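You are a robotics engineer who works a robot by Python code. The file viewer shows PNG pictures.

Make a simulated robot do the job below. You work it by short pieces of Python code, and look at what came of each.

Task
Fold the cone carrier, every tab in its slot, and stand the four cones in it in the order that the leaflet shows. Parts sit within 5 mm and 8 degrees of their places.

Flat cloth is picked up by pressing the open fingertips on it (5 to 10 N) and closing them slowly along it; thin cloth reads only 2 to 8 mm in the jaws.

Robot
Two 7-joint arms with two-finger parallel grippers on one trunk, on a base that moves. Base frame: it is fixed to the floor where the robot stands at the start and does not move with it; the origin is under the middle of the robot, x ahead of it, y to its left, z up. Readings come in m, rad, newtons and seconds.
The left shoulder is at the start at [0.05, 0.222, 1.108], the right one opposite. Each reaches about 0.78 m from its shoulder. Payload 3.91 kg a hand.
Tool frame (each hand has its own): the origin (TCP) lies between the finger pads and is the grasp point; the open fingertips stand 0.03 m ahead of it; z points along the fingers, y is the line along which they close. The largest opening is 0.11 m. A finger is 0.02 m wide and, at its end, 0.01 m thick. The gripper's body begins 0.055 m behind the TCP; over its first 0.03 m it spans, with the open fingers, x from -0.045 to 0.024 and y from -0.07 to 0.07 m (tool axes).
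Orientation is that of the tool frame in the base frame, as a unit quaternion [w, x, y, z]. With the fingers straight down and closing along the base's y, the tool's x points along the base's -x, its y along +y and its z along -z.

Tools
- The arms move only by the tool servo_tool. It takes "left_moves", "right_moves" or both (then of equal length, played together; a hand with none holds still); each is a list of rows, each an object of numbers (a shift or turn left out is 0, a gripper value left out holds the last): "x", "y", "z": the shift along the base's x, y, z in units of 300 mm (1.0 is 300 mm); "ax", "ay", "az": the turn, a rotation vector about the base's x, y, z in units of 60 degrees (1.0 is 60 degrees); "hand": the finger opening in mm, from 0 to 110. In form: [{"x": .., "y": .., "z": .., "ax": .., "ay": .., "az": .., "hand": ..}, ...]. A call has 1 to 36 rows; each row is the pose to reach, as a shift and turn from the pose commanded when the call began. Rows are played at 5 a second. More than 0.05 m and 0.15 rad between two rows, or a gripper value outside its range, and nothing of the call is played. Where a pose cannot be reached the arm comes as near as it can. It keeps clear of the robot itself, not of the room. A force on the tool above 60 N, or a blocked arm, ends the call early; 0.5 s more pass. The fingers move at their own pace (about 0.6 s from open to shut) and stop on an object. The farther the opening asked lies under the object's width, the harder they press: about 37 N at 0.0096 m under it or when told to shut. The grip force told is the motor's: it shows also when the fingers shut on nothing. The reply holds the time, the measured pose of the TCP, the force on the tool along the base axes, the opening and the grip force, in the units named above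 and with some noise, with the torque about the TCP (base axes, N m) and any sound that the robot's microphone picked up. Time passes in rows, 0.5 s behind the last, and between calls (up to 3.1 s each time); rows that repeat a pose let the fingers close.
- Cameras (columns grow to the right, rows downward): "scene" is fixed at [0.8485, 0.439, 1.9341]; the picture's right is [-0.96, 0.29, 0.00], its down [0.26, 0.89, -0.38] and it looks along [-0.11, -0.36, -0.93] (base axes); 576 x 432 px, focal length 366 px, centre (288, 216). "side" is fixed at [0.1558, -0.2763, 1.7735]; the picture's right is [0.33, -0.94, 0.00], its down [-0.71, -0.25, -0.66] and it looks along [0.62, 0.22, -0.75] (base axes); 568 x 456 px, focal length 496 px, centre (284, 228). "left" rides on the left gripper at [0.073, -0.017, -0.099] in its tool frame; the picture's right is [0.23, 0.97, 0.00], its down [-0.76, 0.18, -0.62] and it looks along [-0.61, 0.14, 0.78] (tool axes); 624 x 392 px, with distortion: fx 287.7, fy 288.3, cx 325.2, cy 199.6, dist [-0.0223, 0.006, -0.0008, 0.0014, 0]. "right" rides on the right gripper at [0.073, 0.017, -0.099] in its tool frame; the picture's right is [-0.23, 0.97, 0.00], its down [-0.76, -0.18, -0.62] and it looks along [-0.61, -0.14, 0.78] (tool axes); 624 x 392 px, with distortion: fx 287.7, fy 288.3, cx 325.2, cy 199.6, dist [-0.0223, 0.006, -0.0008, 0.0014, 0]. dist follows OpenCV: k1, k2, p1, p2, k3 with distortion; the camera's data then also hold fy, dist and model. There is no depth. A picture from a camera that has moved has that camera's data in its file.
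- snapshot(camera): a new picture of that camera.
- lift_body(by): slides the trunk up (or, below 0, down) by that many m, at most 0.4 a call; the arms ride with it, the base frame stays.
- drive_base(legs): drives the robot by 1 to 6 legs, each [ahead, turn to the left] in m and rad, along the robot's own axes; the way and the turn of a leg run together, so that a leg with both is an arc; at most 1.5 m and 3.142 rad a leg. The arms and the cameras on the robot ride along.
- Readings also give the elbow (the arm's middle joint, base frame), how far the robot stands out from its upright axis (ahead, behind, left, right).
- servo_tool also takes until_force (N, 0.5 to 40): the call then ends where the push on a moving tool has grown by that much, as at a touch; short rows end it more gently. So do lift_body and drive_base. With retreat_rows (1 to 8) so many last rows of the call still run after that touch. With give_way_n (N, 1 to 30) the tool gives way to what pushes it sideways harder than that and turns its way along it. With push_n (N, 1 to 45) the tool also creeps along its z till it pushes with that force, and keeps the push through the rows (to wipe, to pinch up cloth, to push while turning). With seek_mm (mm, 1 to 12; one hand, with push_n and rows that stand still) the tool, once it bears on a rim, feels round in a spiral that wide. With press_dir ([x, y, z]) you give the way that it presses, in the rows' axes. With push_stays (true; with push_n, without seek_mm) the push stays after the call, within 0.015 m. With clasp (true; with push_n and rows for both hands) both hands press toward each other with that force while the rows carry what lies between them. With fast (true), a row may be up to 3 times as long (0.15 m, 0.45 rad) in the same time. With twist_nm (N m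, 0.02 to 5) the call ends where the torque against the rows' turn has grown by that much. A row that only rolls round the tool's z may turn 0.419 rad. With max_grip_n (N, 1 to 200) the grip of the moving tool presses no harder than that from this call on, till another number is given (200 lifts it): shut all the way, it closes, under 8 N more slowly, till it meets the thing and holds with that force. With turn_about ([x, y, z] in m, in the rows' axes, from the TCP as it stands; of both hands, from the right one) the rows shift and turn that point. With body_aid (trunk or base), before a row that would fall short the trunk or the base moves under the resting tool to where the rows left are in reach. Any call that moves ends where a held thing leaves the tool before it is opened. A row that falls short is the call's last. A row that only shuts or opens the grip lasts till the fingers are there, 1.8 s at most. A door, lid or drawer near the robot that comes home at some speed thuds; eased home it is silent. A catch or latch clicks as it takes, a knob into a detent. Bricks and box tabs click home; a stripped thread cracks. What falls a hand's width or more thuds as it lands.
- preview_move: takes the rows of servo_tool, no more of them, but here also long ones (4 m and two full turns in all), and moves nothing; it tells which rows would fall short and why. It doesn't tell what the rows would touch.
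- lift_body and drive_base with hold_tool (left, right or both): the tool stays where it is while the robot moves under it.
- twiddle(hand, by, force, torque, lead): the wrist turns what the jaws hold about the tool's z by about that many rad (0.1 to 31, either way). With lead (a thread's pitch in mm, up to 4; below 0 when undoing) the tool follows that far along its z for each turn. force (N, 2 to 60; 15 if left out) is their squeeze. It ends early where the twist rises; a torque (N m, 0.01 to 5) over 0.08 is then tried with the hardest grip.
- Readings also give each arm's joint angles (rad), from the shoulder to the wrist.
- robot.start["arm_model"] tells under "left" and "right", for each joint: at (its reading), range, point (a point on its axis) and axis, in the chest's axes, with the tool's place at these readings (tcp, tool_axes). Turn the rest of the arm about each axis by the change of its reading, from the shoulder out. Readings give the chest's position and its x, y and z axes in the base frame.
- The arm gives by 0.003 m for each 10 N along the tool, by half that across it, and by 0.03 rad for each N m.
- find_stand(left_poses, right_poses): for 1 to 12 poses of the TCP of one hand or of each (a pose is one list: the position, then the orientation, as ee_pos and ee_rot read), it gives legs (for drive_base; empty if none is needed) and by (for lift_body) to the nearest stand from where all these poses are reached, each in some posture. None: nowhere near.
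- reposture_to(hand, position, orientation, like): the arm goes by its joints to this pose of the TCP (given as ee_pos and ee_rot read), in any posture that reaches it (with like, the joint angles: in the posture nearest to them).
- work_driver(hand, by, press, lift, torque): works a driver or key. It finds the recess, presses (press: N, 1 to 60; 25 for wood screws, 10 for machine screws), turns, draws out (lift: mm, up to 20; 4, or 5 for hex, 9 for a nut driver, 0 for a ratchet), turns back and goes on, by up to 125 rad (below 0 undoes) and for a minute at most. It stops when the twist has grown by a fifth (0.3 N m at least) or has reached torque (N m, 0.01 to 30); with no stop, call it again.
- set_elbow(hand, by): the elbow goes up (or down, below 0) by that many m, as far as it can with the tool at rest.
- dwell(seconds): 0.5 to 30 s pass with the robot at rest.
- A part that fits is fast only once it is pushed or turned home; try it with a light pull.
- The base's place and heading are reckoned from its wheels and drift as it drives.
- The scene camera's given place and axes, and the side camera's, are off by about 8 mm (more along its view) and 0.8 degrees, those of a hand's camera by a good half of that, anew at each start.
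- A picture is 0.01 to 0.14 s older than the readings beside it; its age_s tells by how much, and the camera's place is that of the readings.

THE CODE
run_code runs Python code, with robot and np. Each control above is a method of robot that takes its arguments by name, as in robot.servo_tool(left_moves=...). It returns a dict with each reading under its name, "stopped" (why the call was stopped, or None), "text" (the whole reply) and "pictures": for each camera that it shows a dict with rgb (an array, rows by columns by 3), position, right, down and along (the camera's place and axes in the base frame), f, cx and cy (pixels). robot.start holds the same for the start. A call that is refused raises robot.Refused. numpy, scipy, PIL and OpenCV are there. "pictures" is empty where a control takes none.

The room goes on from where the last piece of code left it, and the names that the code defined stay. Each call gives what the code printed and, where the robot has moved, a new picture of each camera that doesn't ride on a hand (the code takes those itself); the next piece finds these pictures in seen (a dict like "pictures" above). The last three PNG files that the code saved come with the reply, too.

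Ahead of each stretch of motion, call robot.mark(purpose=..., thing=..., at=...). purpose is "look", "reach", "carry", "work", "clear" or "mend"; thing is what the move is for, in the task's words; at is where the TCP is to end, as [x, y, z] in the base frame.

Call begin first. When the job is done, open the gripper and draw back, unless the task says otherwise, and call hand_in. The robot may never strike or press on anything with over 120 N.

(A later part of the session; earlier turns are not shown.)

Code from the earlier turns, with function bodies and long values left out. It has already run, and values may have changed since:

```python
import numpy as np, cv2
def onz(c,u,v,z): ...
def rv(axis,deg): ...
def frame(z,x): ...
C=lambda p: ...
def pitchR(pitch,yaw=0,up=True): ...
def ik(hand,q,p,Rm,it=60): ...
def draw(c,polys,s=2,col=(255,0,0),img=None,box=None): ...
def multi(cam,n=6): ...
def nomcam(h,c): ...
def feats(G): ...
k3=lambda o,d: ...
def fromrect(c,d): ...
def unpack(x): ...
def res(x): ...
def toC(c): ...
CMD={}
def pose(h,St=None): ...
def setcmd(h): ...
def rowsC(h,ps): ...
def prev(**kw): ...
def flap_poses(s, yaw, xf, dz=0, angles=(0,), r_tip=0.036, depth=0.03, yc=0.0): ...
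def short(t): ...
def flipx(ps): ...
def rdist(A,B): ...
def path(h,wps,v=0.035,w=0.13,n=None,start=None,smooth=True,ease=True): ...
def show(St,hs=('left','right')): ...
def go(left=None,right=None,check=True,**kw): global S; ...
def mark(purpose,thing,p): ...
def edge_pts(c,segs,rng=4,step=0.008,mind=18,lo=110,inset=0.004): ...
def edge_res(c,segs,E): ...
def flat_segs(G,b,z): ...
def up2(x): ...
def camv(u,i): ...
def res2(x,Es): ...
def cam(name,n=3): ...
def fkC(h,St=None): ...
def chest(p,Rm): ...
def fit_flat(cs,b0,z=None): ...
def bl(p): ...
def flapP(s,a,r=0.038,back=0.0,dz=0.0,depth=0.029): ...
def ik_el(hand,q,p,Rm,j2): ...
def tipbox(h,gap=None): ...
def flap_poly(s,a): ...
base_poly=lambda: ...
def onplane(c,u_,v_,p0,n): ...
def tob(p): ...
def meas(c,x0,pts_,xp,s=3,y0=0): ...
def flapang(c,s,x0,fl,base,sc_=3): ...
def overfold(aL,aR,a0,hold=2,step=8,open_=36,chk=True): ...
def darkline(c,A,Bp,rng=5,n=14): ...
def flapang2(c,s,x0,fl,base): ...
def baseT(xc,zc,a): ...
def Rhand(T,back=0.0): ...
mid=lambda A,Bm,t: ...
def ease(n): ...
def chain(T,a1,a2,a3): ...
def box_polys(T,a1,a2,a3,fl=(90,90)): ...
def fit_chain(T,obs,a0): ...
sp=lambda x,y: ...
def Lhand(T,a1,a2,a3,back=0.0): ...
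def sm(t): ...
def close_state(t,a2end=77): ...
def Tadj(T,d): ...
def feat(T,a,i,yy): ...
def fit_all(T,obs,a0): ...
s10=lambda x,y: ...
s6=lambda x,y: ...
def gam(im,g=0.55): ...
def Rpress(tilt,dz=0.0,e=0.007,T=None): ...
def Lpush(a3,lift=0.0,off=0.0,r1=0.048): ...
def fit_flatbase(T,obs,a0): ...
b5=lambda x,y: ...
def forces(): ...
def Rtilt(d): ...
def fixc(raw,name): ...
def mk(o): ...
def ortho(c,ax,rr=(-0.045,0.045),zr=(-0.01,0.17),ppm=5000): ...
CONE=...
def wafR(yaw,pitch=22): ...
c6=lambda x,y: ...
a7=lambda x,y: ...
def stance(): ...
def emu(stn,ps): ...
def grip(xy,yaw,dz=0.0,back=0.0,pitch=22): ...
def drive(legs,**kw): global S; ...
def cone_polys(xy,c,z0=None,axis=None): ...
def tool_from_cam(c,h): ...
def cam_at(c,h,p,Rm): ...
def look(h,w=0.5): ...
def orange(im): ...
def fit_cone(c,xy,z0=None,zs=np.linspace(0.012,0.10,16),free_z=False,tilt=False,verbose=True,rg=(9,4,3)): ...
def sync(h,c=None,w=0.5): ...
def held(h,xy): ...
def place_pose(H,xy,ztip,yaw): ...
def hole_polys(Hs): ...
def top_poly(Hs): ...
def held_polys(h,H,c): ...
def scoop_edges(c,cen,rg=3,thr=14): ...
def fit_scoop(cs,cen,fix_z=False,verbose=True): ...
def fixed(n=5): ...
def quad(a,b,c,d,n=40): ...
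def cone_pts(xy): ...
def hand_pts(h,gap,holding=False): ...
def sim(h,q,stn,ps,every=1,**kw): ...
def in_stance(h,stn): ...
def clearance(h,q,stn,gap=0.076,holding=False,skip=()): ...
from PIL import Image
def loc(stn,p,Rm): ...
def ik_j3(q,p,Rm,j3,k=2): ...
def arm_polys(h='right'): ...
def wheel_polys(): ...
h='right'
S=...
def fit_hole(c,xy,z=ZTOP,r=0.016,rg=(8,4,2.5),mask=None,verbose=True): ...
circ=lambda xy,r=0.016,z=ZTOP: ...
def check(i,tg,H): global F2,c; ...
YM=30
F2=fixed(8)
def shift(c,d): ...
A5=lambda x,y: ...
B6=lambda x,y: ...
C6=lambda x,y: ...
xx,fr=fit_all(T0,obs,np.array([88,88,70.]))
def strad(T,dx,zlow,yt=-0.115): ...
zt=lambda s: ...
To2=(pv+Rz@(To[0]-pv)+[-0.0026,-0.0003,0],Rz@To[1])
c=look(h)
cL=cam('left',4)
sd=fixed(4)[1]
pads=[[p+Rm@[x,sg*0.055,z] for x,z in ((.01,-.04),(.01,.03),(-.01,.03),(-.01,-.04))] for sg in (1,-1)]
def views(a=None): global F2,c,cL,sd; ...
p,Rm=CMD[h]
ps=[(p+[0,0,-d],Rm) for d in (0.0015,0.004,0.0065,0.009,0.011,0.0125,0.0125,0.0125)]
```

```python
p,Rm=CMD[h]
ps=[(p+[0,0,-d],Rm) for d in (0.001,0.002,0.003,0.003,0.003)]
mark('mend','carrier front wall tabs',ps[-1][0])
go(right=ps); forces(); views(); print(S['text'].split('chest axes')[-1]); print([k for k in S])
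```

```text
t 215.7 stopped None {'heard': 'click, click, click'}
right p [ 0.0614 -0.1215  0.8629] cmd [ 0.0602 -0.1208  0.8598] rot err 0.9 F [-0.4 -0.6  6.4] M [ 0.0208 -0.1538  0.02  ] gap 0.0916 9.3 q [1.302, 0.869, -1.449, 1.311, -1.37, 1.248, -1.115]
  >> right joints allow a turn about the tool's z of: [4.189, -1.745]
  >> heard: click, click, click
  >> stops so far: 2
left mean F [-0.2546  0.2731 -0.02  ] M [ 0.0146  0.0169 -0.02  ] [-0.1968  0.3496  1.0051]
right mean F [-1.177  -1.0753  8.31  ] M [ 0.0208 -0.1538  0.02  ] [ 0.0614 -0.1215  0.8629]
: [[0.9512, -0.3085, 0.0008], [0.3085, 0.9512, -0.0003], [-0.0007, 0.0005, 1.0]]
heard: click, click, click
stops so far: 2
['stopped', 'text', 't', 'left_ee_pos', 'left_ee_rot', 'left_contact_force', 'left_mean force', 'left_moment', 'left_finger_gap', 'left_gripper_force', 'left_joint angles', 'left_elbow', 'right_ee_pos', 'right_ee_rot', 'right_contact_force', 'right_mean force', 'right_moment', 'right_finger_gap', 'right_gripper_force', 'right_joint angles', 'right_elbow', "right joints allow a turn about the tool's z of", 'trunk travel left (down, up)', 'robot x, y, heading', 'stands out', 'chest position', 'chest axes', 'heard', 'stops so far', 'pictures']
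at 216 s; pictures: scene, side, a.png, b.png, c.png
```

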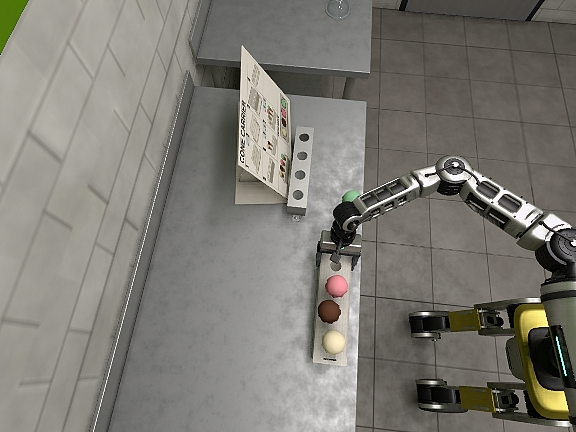

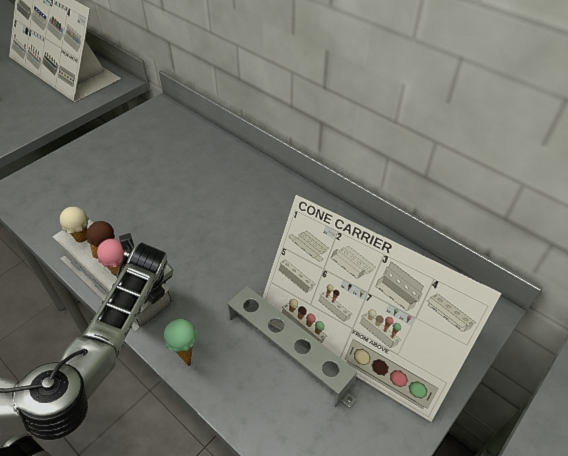

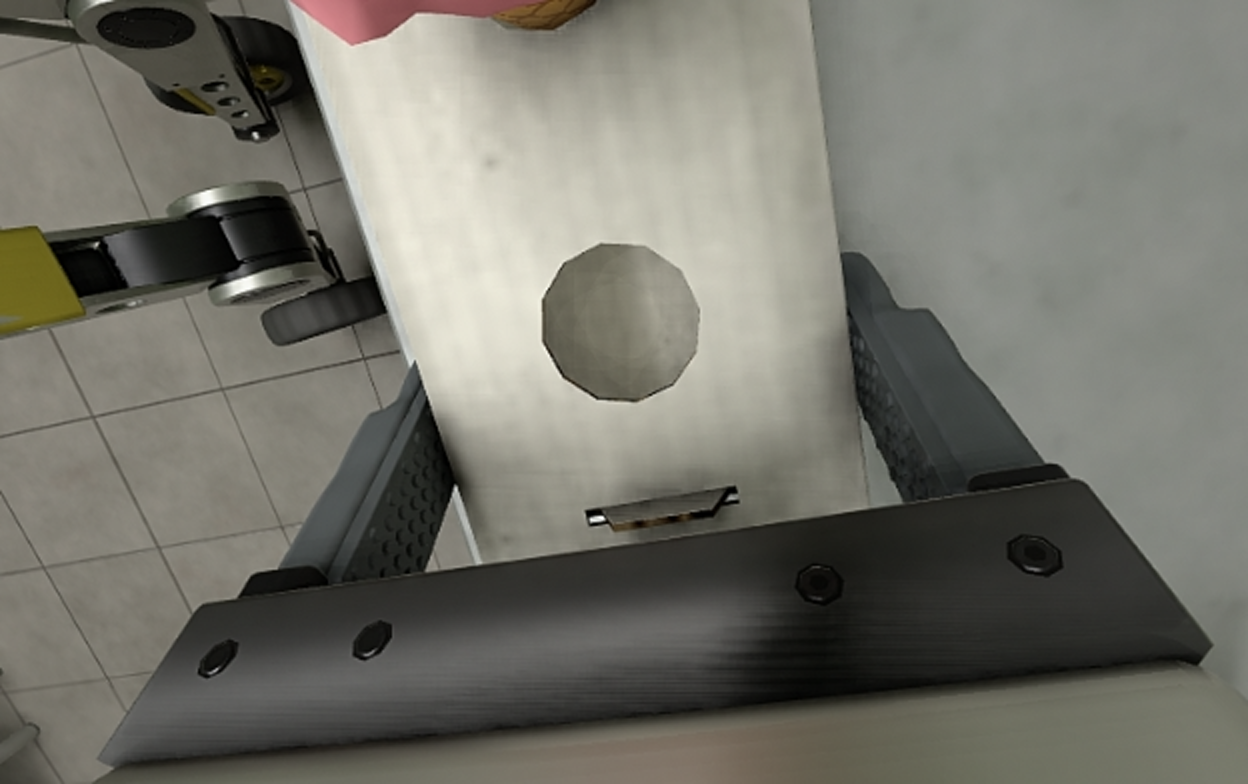

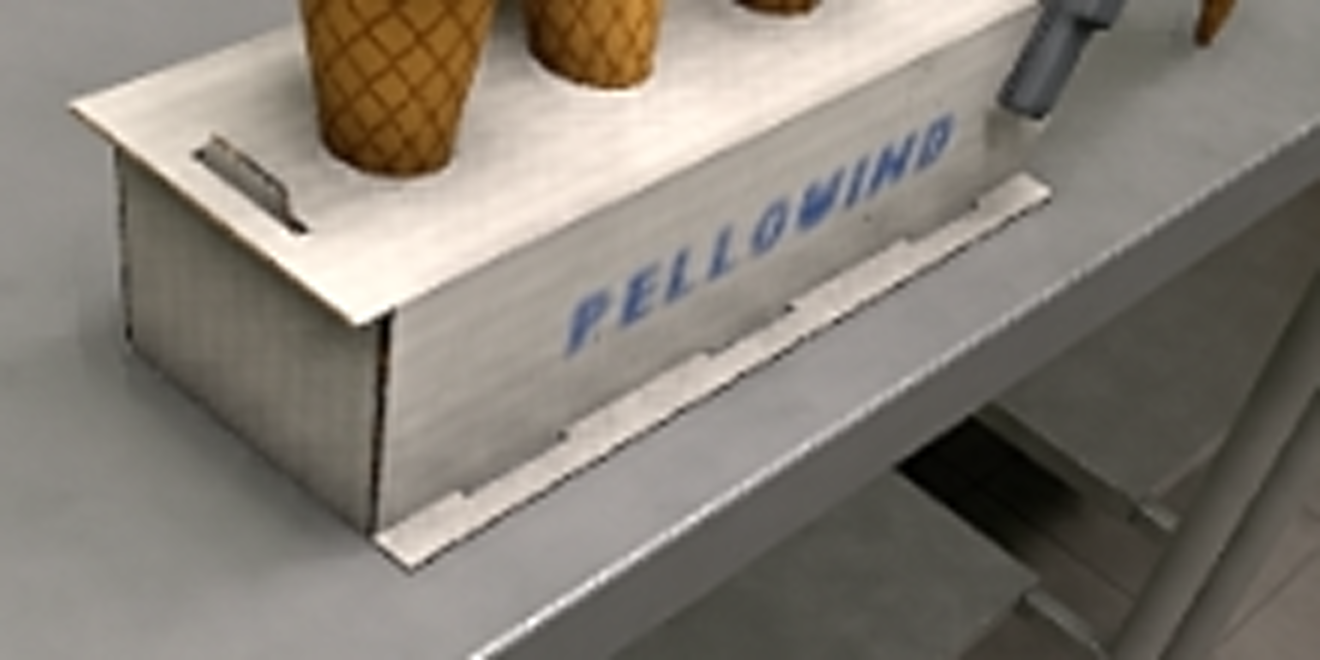

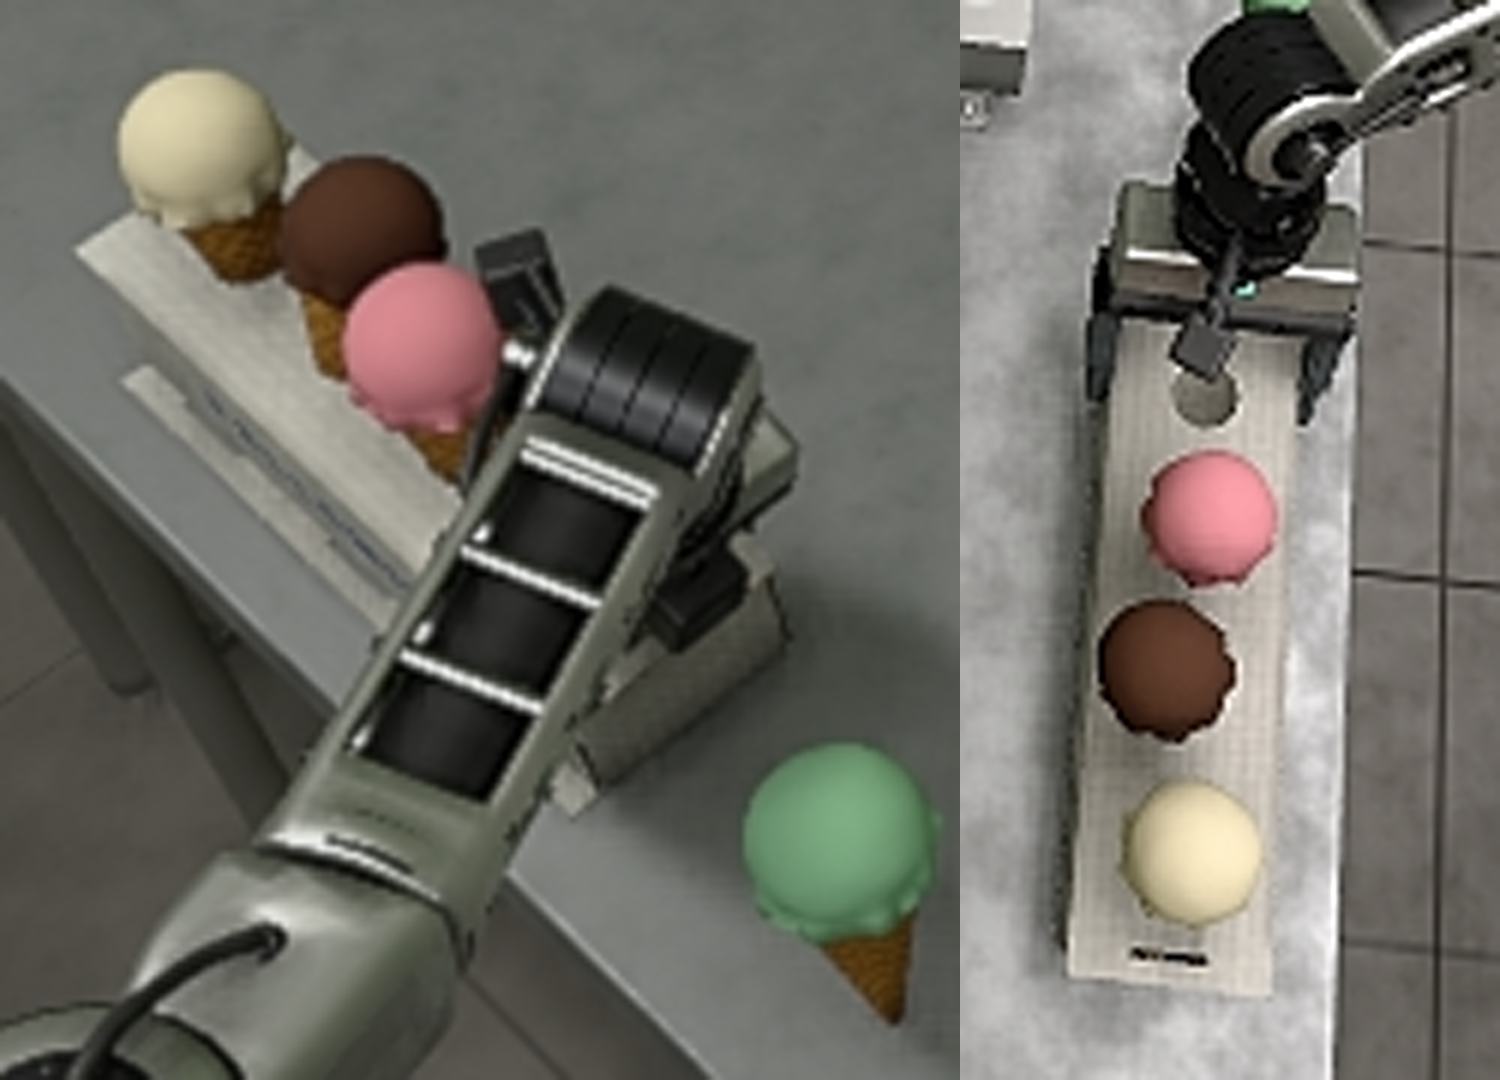

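```python
p,Rm=CMD[h]
ps=[(p+[0,0,-d],Rm) for d in (0.001,0.002,0.002)]
mark('mend','carrier front wall tabs',ps[-1][0])
go(right=ps); forces()
p,Rm=CMD[h]
up=path(h,[(p+[0.001,-0.004,0.03],Rm,110),(p+[-0.003,-0.012,0.075],Rm,110)],n=5)
mark('clear','carrier',up[-1][0])
go(right=[(p,Rm,110),(p,Rm,110)]+[(a,b,110) for a,b,_ in up]); views()
for g in ((0.056,0.108,0.931),(0.074,0.032,0.927),(0.056,-0.036,0.931)): fit_scoop(F2,np.array(g))
```

```text
t 216.4 stopped None {}
right p [ 0.0608 -0.1216  0.8628] cmd [ 0.0602 -0.1208  0.8578] rot err 0.8 F [-3.4616 -2.0922 12.    ] M [ 0.0008 -0.0538  0.08  ] gap 0.0917 9.8 q [1.3, 0.867, -1.449, 1.306, -1.37, 1.248, -1.119]
  >> right joints allow a turn about the tool's z of: [4.189, -1.745]
  >> stops so far: 2
left mean F [0.4077 0.0615 0.2   ] M [0.0054 0.0131 0.02  ] [-0.197   0.3494  1.0053]
right mean F [-3.4616 -2.0922 12.    ] M [ 0.0008 -0.0538  0.08  ] [ 0.0608 -0.1216  0.8628]
t 219.3 stopped None {}
right p [ 0.0582 -0.1355  0.9321] cmd [ 0.0572 -0.1328  0.9328] rot err 0.4 F [ 0.7462  1.0692 -0.1   ] M [ 0.0054  0.0131 -0.01  ] gap 0.1095 0.1 q [1.414, 0.922, -1.4, 1.356, -1.333, 1.4, -1.079]
  >> right joints allow a turn about the tool's z of: [4.014, -1.92]
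  >> stops so far: 2
scoop [0.0569 0.1102 0.9296 0.0275] [26, 27] 0.11
scoop [0.0739 0.0313 0.926  0.0276] [26, 26] 0.29
scoop [ 0.057  -0.0359  0.9326  0.0275] [26, 25] 0.15
at 219 s; pictures: scene, side, a.png, b.png, c.png
```

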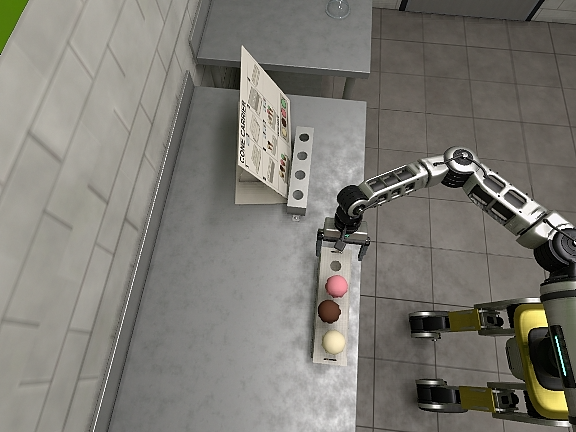

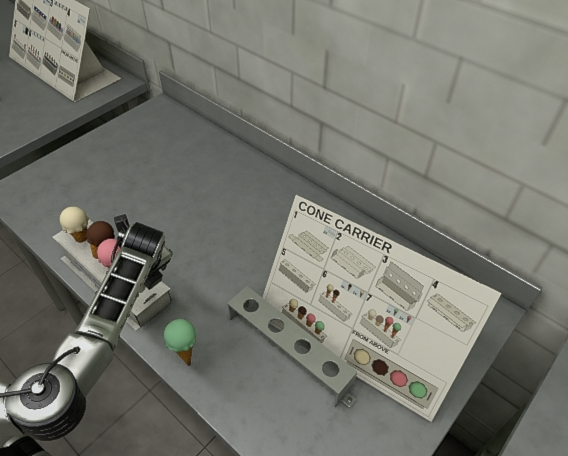

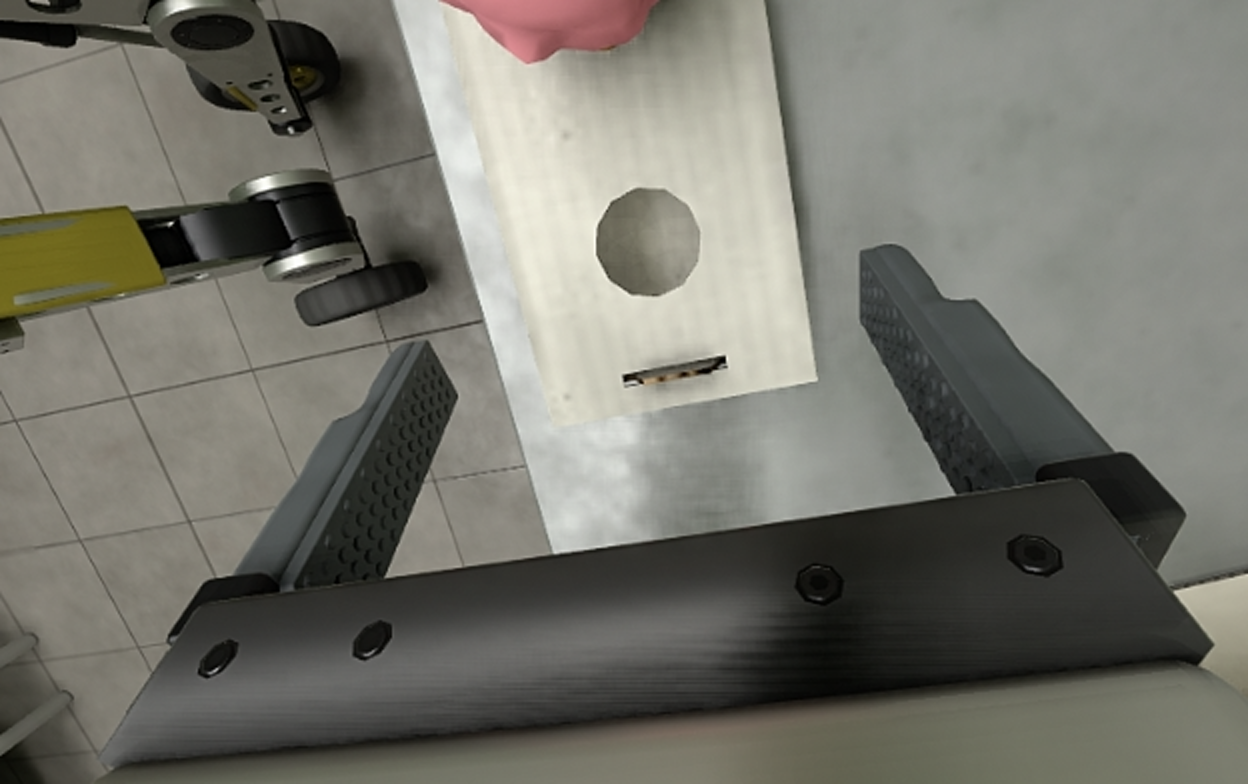

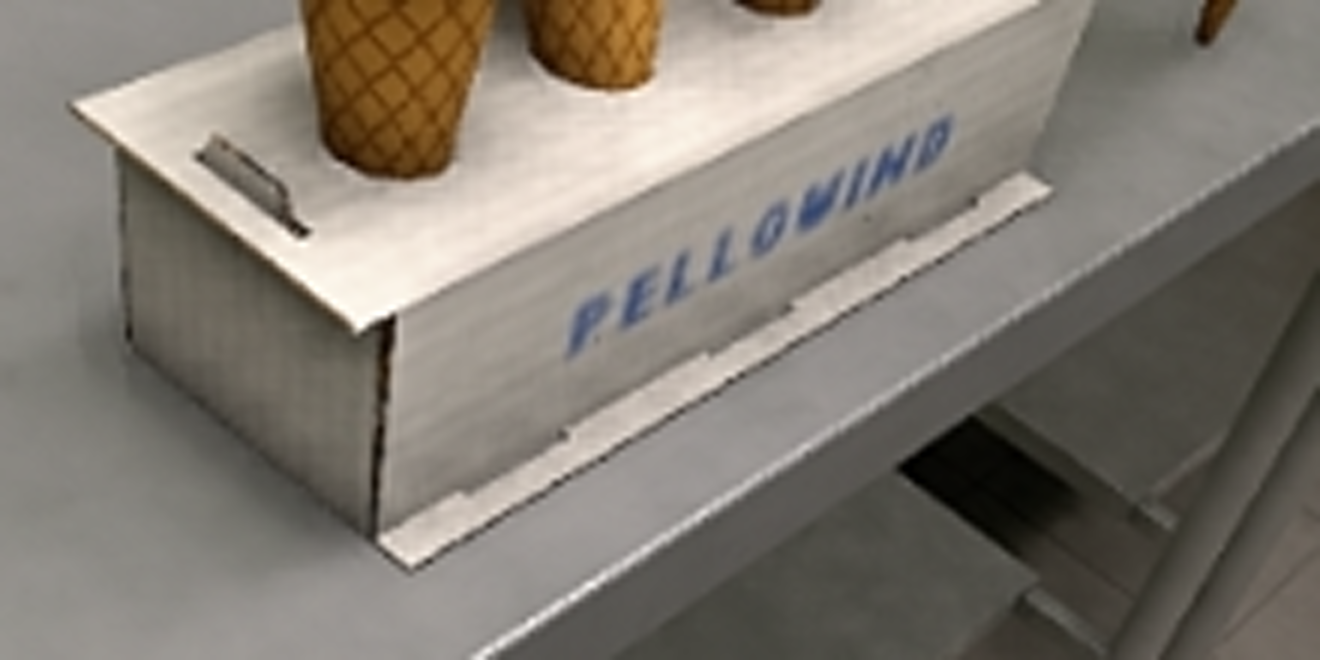

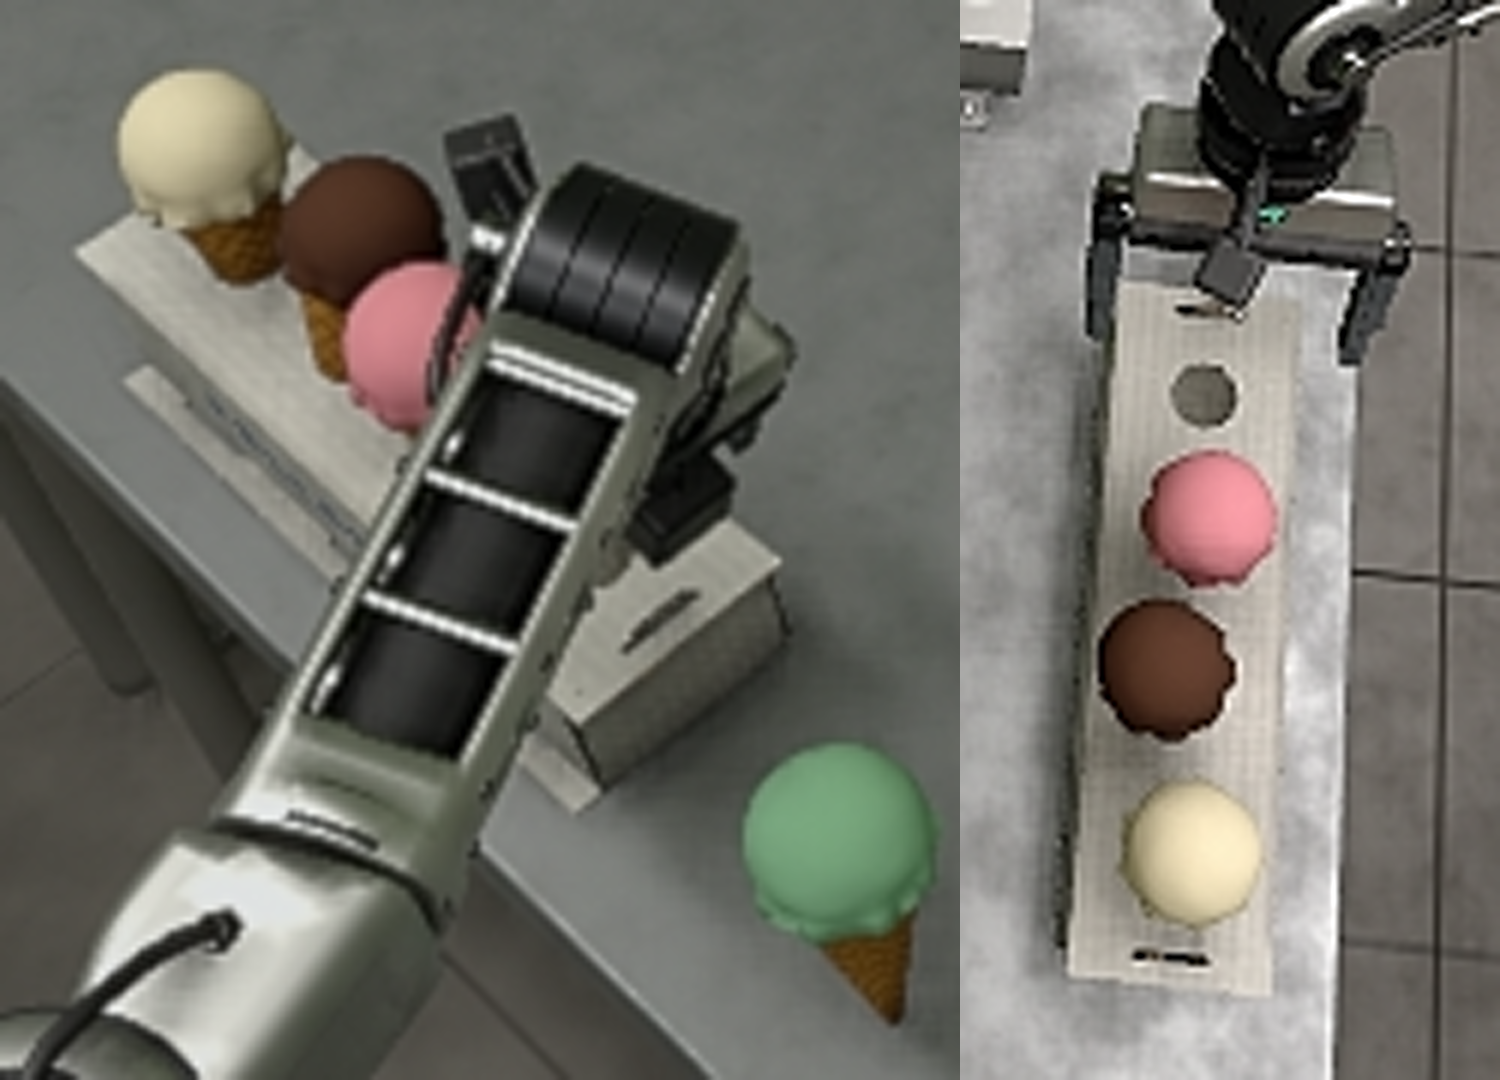

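```python
cL_ref=cL; t_ref=S['t']
x4,M=fit_hole(look(h),[0.0605,-0.104],rg=(8,4,3)); print('hole 4 odo',x4,'radius',np.median(np.linalg.norm(M-x4,axis=1)))
TO=np.array([-0.0044,-0.0036,0])
sC=np.array([0.0739,0.0313,0.926]); hC=np.array([0.0578,0.0366,0.866]); aC=(sC-hC)/np.linalg.norm(sC-hC); bC=sC-0.130*aC; print(aC,np.degrees(np.arccos(aC[2])),bC)
SG=0.089; PA=0.009
def lgrip(b,a,back=0.0,yaw=-1.0):
    X_=rv([0,0,1],yaw)@[1,0,0.]; z=X_-(X_@a)*a; z/=np.linalg.norm(z); Rm=frame(z,a)
    return b+SG*a-z*(0.03-PA+back),Rm
bo=bC-TO; preL=lgrip(bo,aC,0.062); gL=lgrip(bo,aC); upL=lgrip(np.r_[hC[:2],0.802]-TO,np.array([0,0,1.])); print(preL[0],gL[0],upL[0])
CMD['left']=pose('left')
psL=path('left',[(np.array([-0.105,0.14,0.955]),wafR(-20,18),66),lgrip(bo,aC,0.10)+(60,),preL+(58,)],v=0.03,w=0.10)
xM=np.array(CONE['mint'])-np.array([-0.0028,-0.0037]); preM=grip(xM,YM,back=0.068); p,Rm=CMD[h]
psR=path(h,[(p+[-0.035,-0.012,0.04],pitchR(60,82),100),(np.array([-0.066,-0.235,1.005]),wafR(52,38),84),(np.array([-0.066,-0.32,0.965]),wafR(33,24),76),preM+(76,)],v=0.03,w=0.12)
n=max(len(psL),len(psR)); print(len(psL),len(psR))
psL=path('left',[(np.array([-0.105,0.14,0.955]),wafR(-20,18),66),lgrip(bo,aC,0.10)+(60,),preL+(58,)],v=0.03,w=0.10,n=n)
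ex=path('left',[gL,upL],start=preL)
print(prev(left=psL+ex,right=psR+[psR[-1]]*len(ex)))
st=stance()+np.r_[TO[:2],0,0]
sim('left',S['left_joint angles'],st,[(t[0]+TO,t[1]) for t in psL+ex],2,gap=0.058,skip=('choc',))
sim('right',S['right_joint angles'],st,[(t[0]+TO,t[1]) for t in psR],1,gap=0.09)
```

```text
hole [ 0.0607 -0.1026] 48 med 0.0003
hole 4 odo [ 0.0607 -0.1026] radius 0.016283350034008055
[ 0.2582 -0.085   0.9623] 15.774920737494602 [0.0403 0.0424 0.8009]
[-0.0125  0.038   0.908 ] [0.0474 0.0383 0.892 ] [0.0412 0.0406 0.891 ]
15 14
ERR give rows for one hand, or as many for the one as for the other
0 [-0.195  0.331  1.003] q [ 1.49  1.88 -1.78  2.49 -0.75  0.4  -1.15] e 0.000 el [-0.55  0.6   1.13] hand-box 263 hand-van 279 wrist-top 292
2 [-0.175  0.28   0.992] q [ 0.04  1.76 -0.52  2.51 -0.45 -0.2  -1.37] e 0.052 el [-0.47  0.61  1.18] hand-box 217 hand-van 235 wrist-top 257
4 [-0.153  0.229  0.981] q [ 0.15  1.12 -0.59  2.51  0.28 -0.73 -2.39] e 0.066 el [-0.44  0.58  1.  ] hand-box 153 hand-van 172 wrist-top 220
6 [-0.13   0.18   0.968] q [ 0.31  0.71 -0.88  2.51 -0.05 -1.09 -2.38] e 0.023 el [-0.39  0.51  0.91] hand-box 121 hand-van 135 hand-strw 210
8 [-0.107  0.131  0.953] q [ 0.39  0.42 -1.07  2.39 -0.34 -1.28 -2.3 ] e 0.000 el [-0.35  0.43  0.88] hand-van 104 hand-box 106 hand-strw 162
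10 [-0.085  0.071  0.936] q [ 0.44  0.14 -1.21  2.11 -0.6  -1.4  -2.22] e 0.000 el [-0.33  0.35  0.87] hand-van 75 hand-box 82 hand-strw 103
12 [-0.056  0.034  0.919] q [ 0.48 -0.05 -1.25  1.81 -0.75 -1.46 -2.11] e 0.000 el [-0.31  0.3   0.87] hand-box 52 hand-van 57 hand-strw 57
14 [-0.017  0.034  0.908] q [ 0.55 -0.06 -1.22  1.67 -0.7  -1.38 -2.05] e 0.000 el [-0.29  0.3   0.88] hand-box 21 hand-strw 23 hand-van 23
16 [0.04  0.035 0.893] q [ 0.66 -0.08 -1.19  1.45 -0.63 -1.24 -1.97] e 0.000 el [-0.27  0.29  0.9 ] hand-box 5 hand-van 7 hand-strw 9
18 [0.04  0.036 0.891] q [ 0.64 -0.05 -1.27  1.39 -0.88 -1.16 -1.7 ] e 0.000 el [-0.27  0.3   0.9 ] hand-van 10 hand-strw 11 hand-box 12
19 [0.037 0.037 0.891] q [ 0.64 -0.04 -1.29  1.38 -0.96 -1.16 -1.61] e 0.000 el [-0.27  0.3   0.9 ] hand-van 10 hand-strw 12 hand-box 14
0 [ 0.043 -0.14   0.946] q [ 1.42  0.97 -1.39  1.42 -1.31  1.39 -1.03] e 0.000 el [-0.22 -0.34  1.11] hand-box 47 hand-strw 60 hand-mint 76
1 [ 0.025 -0.146  0.967] q [ 1.42  1.08 -1.35  1.53 -1.25  1.36 -0.96] e 0.000 el [-0.24 -0.36  1.11] hand-strw 67 hand-box 69 hand-mint 77
2 [ 0.007 -0.155  0.979] q [ 1.4   1.19 -1.33  1.65 -1.2   1.29 -0.9 ] e 0.000 el [-0.27 -0.38  1.11] hand-mint 71 hand-strw 79 hand-box 81
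3 [-0.013 -0.168  0.987] q [ 1.37  1.32 -1.3   1.77 -1.16  1.19 -0.84] e 0.000 el [-0.31 -0.4   1.12] hand-mint 71 hand-box 92 hand-strw 99
4 [-0.034 -0.183  0.995] q [ 1.33  1.46 -1.29  1.87 -1.11  1.09 -0.82] e 0.000 el [-0.35 -0.41  1.12] hand-mint 68 hand-box 103 wrist-mint 109
5 [-0.052 -0.2    1.   ] q [ 1.3   1.6  -1.29  1.95 -1.04  0.98 -0.83] e 0.000 el [-0.38 -0.42  1.13] hand-mint 64 hand-box 117 wrist-mint 120
6 [-0.065 -0.218  1.004] q [ 1.27  1.71 -1.31  2.   -0.95  0.88 -0.87] e 0.000 el [-0.42 -0.42  1.14] hand-mint 56 wrist-mint 131 hand-box 132
7 [-0.07  -0.238  1.005] q [ 1.26  1.8  -1.35  2.01 -0.85  0.79 -0.93] e 0.000 el [-0.44 -0.42  1.15] hand-mint 46 wrist-mint 138 hand-box 147
8 [-0.07  -0.262  1.001] q [ 1.27  1.86 -1.42  2.   -0.75  0.7  -1.05] e 0.000 el [-0.46 -0.42  1.15] hand-mint 35 wrist-mint 142 hand-box 158
9 [-0.07  -0.291  0.99 ] q [ 1.31  1.91 -1.54  1.96 -0.6   0.62 -1.21] e 0.000 el [-0.47 -0.42  1.15] hand-mint 33 wrist-mint 145 hand-box 160
10 [-0.07  -0.315  0.975] q [ 1.38  1.93 -1.69  1.92 -0.44  0.54 -1.39] e 0.000 el [-0.48 -0.42  1.15] hand-mint 42 wrist-mint 147 hand-box 160
11 [-0.069 -0.326  0.959] q [ 1.47  1.94 -1.83  1.9  -0.3   0.48 -1.55] e 0.000 el [-0.49 -0.41  1.14] hand-mint 44 wrist-mint 145 hand-box 155
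12 [-0.052 -0.332  0.935] q [ 1.56  1.87 -1.99  1.83 -0.17  0.44 -1.7 ] e 0.000 el [-0.47 -0.42  1.12] hand-mint 36 wrist-mint 126 hand-box 139
13 [-0.042 -0.332  0.921] q [ 1.62  1.82 -2.08  1.78 -0.06  0.42 -1.82] e 0.000 el [-0.45 -0.42  1.12] hand-mint 33 wrist-mint 115 hand-box 130
at 219 s; pictures: none, as the robot has not moved
```

```python
wL=[(np.array([-0.11,0.24,0.995]),wafR(-52,21),70),(np.array([-0.075,0.105,0.955]),wafR(-27,18),64),lgrip(bo,aC,0.10)+(60,),preL+(58,)]
wR=[(p+[-0.035,-0.012,0.04],pitchR(60,82),100),(np.array([-0.066,-0.235,1.005]),wafR(52,38),84),(np.array([-0.066,-0.32,0.965]),wafR(33,24),76),preM+(76,)]
psL=path('left',wL,v=0.03,w=0.10); n=len(psL); psR=path(h,wR,v=0.03,w=0.12,n=n); print(n)
ex=path('left',[gL,upL],start=preL)
print(prev(left=psL+ex,right=psR+[psR[-1]]*len(ex)))
sim('left',S['left_joint angles'],st,[(t[0]+TO,t[1]) for t in psL+ex],1,gap=0.06,skip=('choc',))
```

```text
17
left hand would fall short: row 9, 10, 11, 12, 13, 14, 15, 16, 17, 18, 19, 20, 21, 22 (row 9: joint 5 at its end (1 is at the shoulder); short by 0.008 m and 0.017 rad; another posture of the arm reaches the last pose; with body_aid the robot looks for a place from which the rows are in reach)
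0 [-0.189  0.334  1.005] q [ 1.51  1.85 -1.78  2.45 -0.72  0.45 -1.17] e 0.000 el [-0.54  0.6   1.13] hand-box 261 hand-van 277 wrist-top 288
1 [-0.167  0.313  1.004] q [ 1.42  1.72 -1.7   2.44 -0.85  0.33 -1.  ] e 0.000 el [-0.51  0.61  1.13] hand-box 234 hand-van 247 wrist-top 273
2 [-0.148  0.29   1.002] q [ 1.33  1.59 -1.61  2.43 -1.16  0.24 -0.66] e 0.000 el [-0.47  0.62  1.13] hand-box 208 hand-van 219 wrist-top 260
3 [-0.131  0.268  0.999] q [ 1.34  1.47 -1.61  2.42 -1.65  0.21 -0.15] e 0.000 el [-0.43  0.62  1.12] hand-box 184 hand-van 192 wrist-top 248
4 [-0.118  0.244  0.996] q [ 1.23  1.35 -1.5   2.4  -2.1   0.26  0.3 ] e 0.000 el [-0.4   0.61  1.1 ] hand-box 162 hand-van 166 wrist-top 238
5 [-0.108  0.218  0.992] q [ 0.92  1.2  -1.2   2.42 -2.45  0.44  0.6 ] e 0.000 el [-0.38  0.6   1.06] hand-box 143 hand-van 143 wrist-top 232
6 [-0.1    0.19   0.985] q [ 0.73  1.   -1.04  2.43 -2.68  0.67  0.71] e 0.000 el [-0.35  0.57  1.01] hand-van 121 hand-box 125 hand-strw 216
7 [-0.093  0.16   0.976] q [ 0.61  0.78 -0.98  2.41 -2.86  0.88  0.73] e 0.001 el [-0.34  0.53  0.96] hand-van 99 hand-box 109 hand-strw 186
8 [-0.087  0.132  0.967] q [ 0.47  0.55 -0.92  2.38 -2.86  1.04  0.65] e 0.028 el [-0.34  0.47  0.9 ] hand-van 90 hand-box 99 hand-strw 166
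9 [-0.082  0.108  0.958] q [ 0.38  0.37 -0.92  2.34 -2.86  1.14  0.61] e 0.061 el [-0.35  0.42  0.87] hand-van 108 hand-box 109 hand-strw 153
10 [-0.076  0.089  0.95 ] q [ 0.45  0.32 -1.05  2.32 -2.86  1.25  0.76] e 0.094 el [-0.33  0.41  0.88] hand-box 125 hand-van 143 hand-strw 160
11 [-0.072  0.07   0.942] q [ 0.96  0.33 -1.54  2.24 -2.86  1.49  1.31] e 0.100 el [-0.23  0.42  0.97] hand-box 120 hand-van 145 hand-strw 180
12 [-0.068  0.053  0.934] q [ 1.57  0.02 -2.09  2.05 -2.86  1.63  2.02] e 0.034 el [-0.16  0.33  1.12] hand-box 66 hand-van 68 hand-strw 98
13 [-0.063  0.04   0.927] q [ 1.66 -0.15 -2.17  1.92 -2.86  1.67  2.18] e 0.001 el [-0.16  0.28  1.15] hand-van 59 hand-box 61 hand-strw 69
14 [-0.055  0.034  0.919] q [ 1.63 -0.23 -2.18  1.81 -2.8   1.72  2.19] e 0.000 el [-0.17  0.26  1.14] hand-box 52 hand-van 55 hand-strw 56
15 [-0.034  0.034  0.912] q [ 1.63 -0.24 -2.21  1.73 -2.79  1.66  2.2 ] e 0.000 el [-0.17  0.26  1.14] hand-box 31 hand-strw 36 hand-van 36
16 [-0.017  0.034  0.908] q [ 1.63 -0.24 -2.22  1.67 -2.8   1.6   2.19] e 0.000 el [-0.17  0.26  1.14] hand-box 20 hand-strw 23 hand-van 23
17 [0.007 0.034 0.902] q [ 1.61 -0.23 -2.24  1.59 -2.81  1.52  2.17] e 0.000 el [-0.17  0.26  1.13] hand-van 10 hand-strw 13 hand-box 14
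18 [0.04  0.035 0.893] q [ 1.58 -0.23 -2.25  1.45 -2.83  1.4   2.14] e 0.000 el [-0.17  0.26  1.12] hand-box 5 hand-van 7 hand-strw 8
19 [0.043 0.035 0.891] q [ 1.58 -0.27 -2.33  1.42 -2.86  1.43  2.25] e 0.003 el [-0.17  0.25  1.12] hand-box 5 hand-van 6 hand-strw 9
20 [0.04  0.036 0.891] q [ 1.58 -0.35 -2.46  1.39 -2.86  1.5   2.42] e 0.006 el [-0.17  0.23  1.12] hand-van 6 hand-box 7 hand-strw 14
21 [0.037 0.037 0.891] q [ 1.58 -0.39 -2.52  1.38 -2.86  1.54  2.5 ] e 0.007 el [-0.18  0.22  1.12] hand-van 4 hand-box 9 hand-strw 18
at 219 s; pictures: scene, side
```

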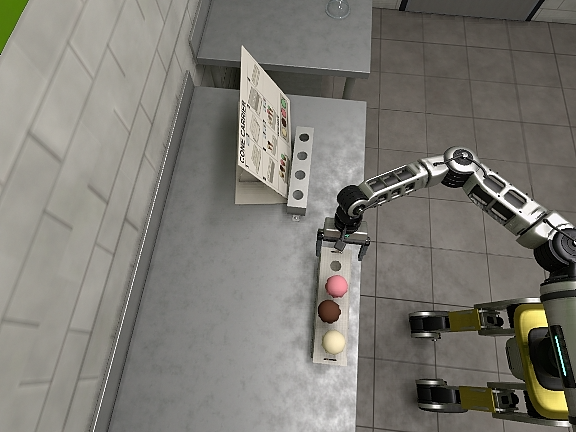

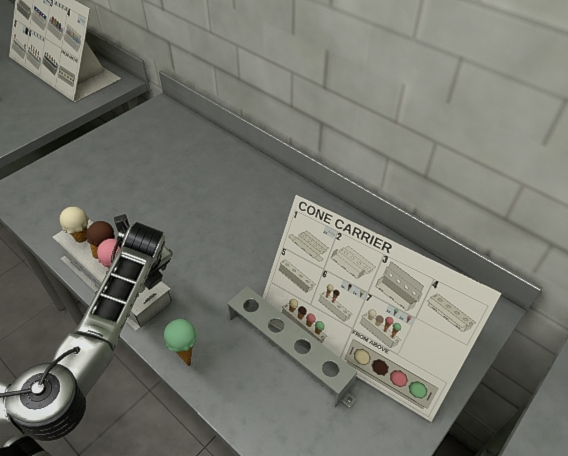

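```python
p,Rm=CMD[h]
wR=[(p+[-0.04,0.0,0.035],pitchR(58,76),95),(np.array([-0.055,-0.07,0.965]),wafR(40,34),70),(np.array([-0.066,0.015,0.932]),wafR(8,19),60),lgrip(bo,aC,0.095)+(58,),preL+(58,)]
psR=path(h,wR,v=0.03,w=0.12); print(len(psR))
ex=path(h,[gL,(upL[0]+[0,0,0.012],upL[1]),upL],start=preL)
print(prev(right=psR+ex))
sim(h,S['right_joint angles'],st,[(t[0]+TO,t[1]) for t in psR+ex],1,gap=0.06,skip=('choc',))
```

```text
18
right hand would fall short: row 13, 14, 15, 16, 17, 18, 19, 20, 21, 22, 23, 24 (row 13: joint 4, 5 at its end (1 is at the shoulder); short by 0.019 m and 0.122 rad; another posture of the arm reaches the last pose; with body_aid the robot looks for a place from which the rows are in reach)
0 [ 0.044 -0.138  0.942] q [ 1.42  0.97 -1.39  1.43 -1.31  1.37 -1.01] e 0.000 el [-0.22 -0.34  1.11] hand-box 44 hand-strw 53 hand-mint 77
1 [ 0.027 -0.138  0.96 ] q [ 1.41  1.07 -1.36  1.55 -1.27  1.32 -0.9 ] e 0.000 el [-0.24 -0.36  1.11] hand-strw 56 hand-box 62 hand-mint 79
2 [ 0.012 -0.138  0.968] q [ 1.39  1.16 -1.34  1.66 -1.25  1.23 -0.8 ] e 0.000 el [-0.26 -0.38  1.11] hand-strw 59 hand-box 70 hand-mint 77
3 [-0.002 -0.135  0.968] q [ 1.35  1.25 -1.33  1.79 -1.26  1.1  -0.69] e 0.000 el [-0.29 -0.39  1.11] hand-strw 61 hand-box 71 hand-mint 79
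4 [-0.016 -0.128  0.968] q [ 1.31  1.32 -1.33  1.92 -1.31  0.96 -0.57] e 0.000 el [-0.31 -0.4   1.11] hand-strw 61 hand-box 72 hand-mint 78
5 [-0.029 -0.118  0.967] q [ 1.28  1.39 -1.34  2.05 -1.4   0.82 -0.41] e 0.000 el [-0.33 -0.41  1.11] hand-strw 61 hand-box 73 hand-mint 83
6 [-0.041 -0.106  0.967] q [ 1.25  1.43 -1.36  2.17 -1.56  0.69 -0.18] e 0.000 el [-0.34 -0.41  1.12] hand-strw 60 hand-box 74 hand-mint 94
7 [-0.051 -0.092  0.966] q [ 1.21  1.45 -1.37  2.27 -1.82  0.59  0.12] e 0.000 el [-0.35 -0.41  1.12] hand-strw 59 hand-box 76 hand-mint 109
8 [-0.058 -0.079  0.965] q [ 1.15  1.45 -1.36  2.36 -2.17  0.56  0.5 ] e 0.000 el [-0.34 -0.41  1.11] hand-strw 59 hand-box 78 hand-mint 125
9 [-0.061 -0.066  0.964] q [ 1.04  1.4  -1.31  2.43 -2.53  0.64  0.86] e 0.000 el [-0.34 -0.41  1.1 ] hand-strw 58 hand-box 80 hand-mint 142
10 [-0.064 -0.051  0.96 ] q [ 0.91  1.31 -1.24  2.48 -2.82  0.82  1.1 ] e 0.000 el [-0.32 -0.4   1.08] hand-strw 56 hand-box 79 hand-van 131
11 [-0.067 -0.034  0.953] q [ 0.75  1.16 -1.16  2.51 -2.86  1.04  1.2 ] e 0.027 el [-0.3  -0.38  1.04] hand-strw 67 hand-box 72 hand-van 126
12 [-0.069 -0.016  0.946] q [ 0.68  1.   -1.17  2.51 -2.86  1.27  1.25] e 0.063 el [-0.28 -0.35  1.  ] hand-box 82 hand-strw 102 hand-van 138
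13 [-0.07   0.     0.938] q [ 0.88  0.88 -1.47  2.51 -2.86  1.51  1.44] e 0.094 el [-0.24 -0.33  1.  ] hand-box 114 hand-strw 141 hand-van 168
14 [-0.069  0.016  0.93 ] q [ 1.42  0.64 -2.07  2.46 -2.86  1.75  1.94] e 0.080 el [-0.16 -0.27  1.08] hand-box 100 hand-strw 124 hand-van 150
15 [-0.055  0.032  0.92 ] q [ 1.73  0.25 -2.4   2.27 -2.86  1.81  2.49] e 0.023 el [-0.13 -0.16  1.16] hand-box 50 hand-strw 60 hand-van 70
16 [-0.033  0.034  0.912] q [ 1.78  0.16 -2.48  2.17 -2.86  1.74  2.62] e 0.009 el [-0.13 -0.13  1.18] hand-box 29 hand-strw 36 hand-van 41
17 [-0.017  0.034  0.908] q [ 1.8   0.14 -2.51  2.12 -2.86  1.68  2.64] e 0.008 el [-0.13 -0.13  1.18] hand-box 17 hand-strw 23 hand-van 28
18 [0.004 0.034 0.902] q [ 1.8   0.14 -2.53  2.04 -2.86  1.6   2.64] e 0.009 el [-0.13 -0.13  1.18] hand-box 9 hand-strw 12 hand-van 21
19 [0.036 0.035 0.894] q [ 1.79  0.14 -2.55  1.92 -2.86  1.49  2.63] e 0.012 el [-0.13 -0.13  1.18] hand-box 1 hand-strw 2 hand-van 17
20 [0.043 0.035 0.893] q [ 1.78  0.11 -2.57  1.89 -2.86  1.51  2.65] e 0.010 el [-0.13 -0.12  1.18] hand-box 1 hand-strw 4 hand-van 15
21 [0.039 0.036 0.899] q [ 1.76  0.05 -2.57  1.87 -2.86  1.63  2.68] e 0.005 el [-0.13 -0.1   1.17] hand-van 5 hand-strw 9 hand-box 13
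22 [0.037 0.037 0.903] q [ 1.73 -0.   -2.57  1.84 -2.86  1.73  2.69] e 0.012 el [-0.13 -0.09  1.16] hand-van 2 hand-strw 10 hand-box 23
23 [0.037 0.037 0.891] q [ 1.69 -0.02 -2.57  1.81 -2.86  1.74  2.7 ] e 0.015 el [-0.13 -0.08  1.15] hand-van 3 hand-box 12 hand-strw 19
at 219 s; pictures: scene, side
```

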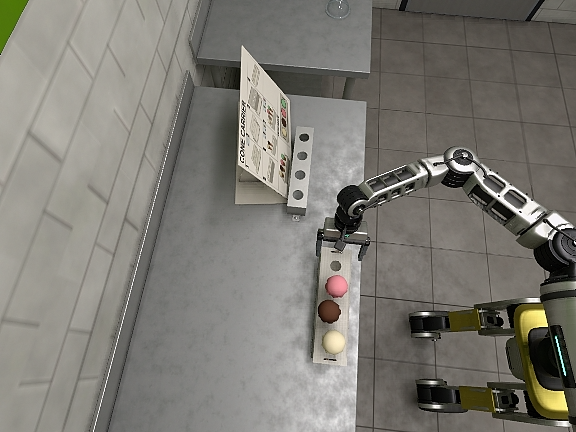

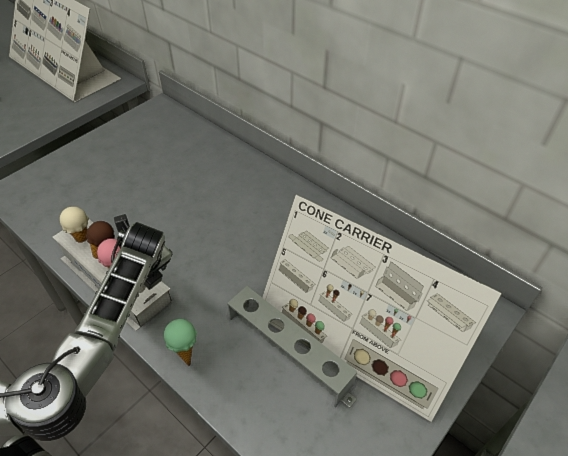

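```python
ex=path('left',[gL,(upL[0]+[0,0,0.012],upL[1]),upL],start=preL)
best=[]
for p1,z1,p2,z2 in ((14,0.99,14,0.95),(10,0.98,12,0.945),(6,0.97,10,0.94),(0,0.97,8,0.94),(12,0.95,14,0.93),(16,0.95,16,0.93)):
    wL=[(np.array([-0.115,0.26,z1]),wafR(-52,p1),70),(np.array([-0.075,0.115,z2]),wafR(-29,p2),64),lgrip(bo,aC,0.10)+(60,),preL+(58,)]
    psL=path('left',wL,v=0.03,w=0.10); t=prev(left=psL+ex)
    q=np.array(S['left_joint angles']); Q=[]
    for t_ in psL+ex: q,e,ea,_=ik('left',q,*loc(stance(),t_[0],t_[1]),it=8); Q.append(q)
    Q=np.array(Q); print((p1,z1,p2,z2),len(psL),t[:110],'end',Q[-1].round(2),'max step',np.abs(np.diff(Q,axis=0)).max().round(2))
```

```text
(14, 0.99, 14, 0.95) 17 every row is in reach end [ 0.89 -0.01 -1.61  1.38 -0.7  -1.36 -1.42] max step 0.25
(10, 0.98, 12, 0.945) 17 every row is in reach end [ 0.64 -0.04 -1.29  1.38 -0.96 -1.16 -1.61] max step 0.69
(6, 0.97, 10, 0.94) 17 every row is in reach end [ 0.59 -0.06 -1.23  1.38 -1.   -1.12 -1.64] max step 0.78
(0, 0.97, 8, 0.94) 17 every row is in reach end [ 1.82 -0.4  -2.57  1.69  2.86  1.43 -3.  ] max step 0.87
(12, 0.95, 14, 0.93) 17 every row is in reach end [ 0.62 -0.05 -1.27  1.38 -0.97 -1.14 -1.62] max step 0.66
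(16, 0.95, 16, 0.93) 17 every row is in reach end [ 0.75 -0.02 -1.44  1.38 -0.84 -1.26 -1.53] max step 0.28
at 219 s; pictures: scene, side
```

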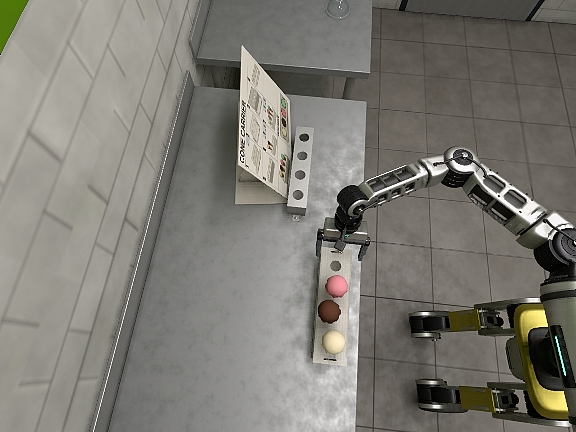

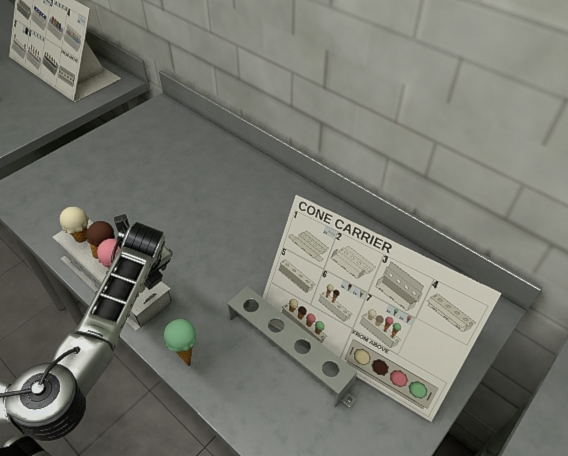

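```python
preL=lgrip(bo,aC,0.07)
wL=[(np.array([-0.115,0.26,0.975]),wafR(-52,14),70),(np.array([-0.08,0.115,0.942]),wafR(-29,14.5),64),lgrip(bo,aC,0.105)+(60,),preL+(58,)]
psL=path('left',wL,v=0.03,w=0.10); p,Rm=CMD[h]
wR=[(p+[-0.035,-0.012,0.04],pitchR(60,82),100),(np.array([-0.068,-0.235,1.005]),wafR(52,38),84),(np.array([-0.068,-0.32,0.965]),wafR(33,24),76),preM+(76,)]
psR=path(h,wR,v=0.03,w=0.12,n=len(psL))
print(prev(left=psL+ex,right=psR+[psR[-1]]*len(ex)))
mark('mend','chocolate cone',gL[0])
go(left=psL,right=psR); print(stance(),C(S['left_elbow']),C(S['right_elbow']))
cL=look('left'); cR=look('right')
Image.fromarray(draw(cL,cone_polys(bo,cL,bo[2],aC)+hole_polys(np.array([[0.0578,y,0] for y in (0.108,0.0366,-0.0355,-0.1065)])-TO),2)).save('a.png')
Image.fromarray(draw(cR,cone_polys(bo,cR,bo[2],aC)+cone_polys(xM,cR),2)).save('b.png')
```

```text
every row is in reach
t 223.7 stopped None {}
left p [-0.0209  0.0388  0.9085] cmd [-0.0202  0.0379  0.9101] rot err 0.1 F [-0.5385 -0.0077  0.1   ] M [-0.0023  0.0315  0.    ] gap 0.0574 0.1 q [0.74, 0.002, -1.408, 1.707, -0.543, -1.524, -1.887]
right p [-0.0359 -0.3299  0.9189] cmd [-0.0372 -0.3288  0.921 ] rot err 0.2 F [ 0.3846 -0.9231 -0.5   ] M [-0.0223  0.0015 -0.02  ] gap 0.0807 0.0 q [1.763, 1.84, -2.185, 1.777, -0.185, 0.422, -1.714]
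  >> left joints allow a turn about the tool's z of: [2.269, -1.396]
  >> right joints allow a turn about the tool's z of: [5.411, -1.92]
  >> stops so far: 2
[-0.4846  0.0974  4.6536  1.132 ] [-0.2496  0.3226  0.9166] [-0.4545 -0.4192  1.1075]
at 224 s; pictures: scene, side, a.png, b.png
```

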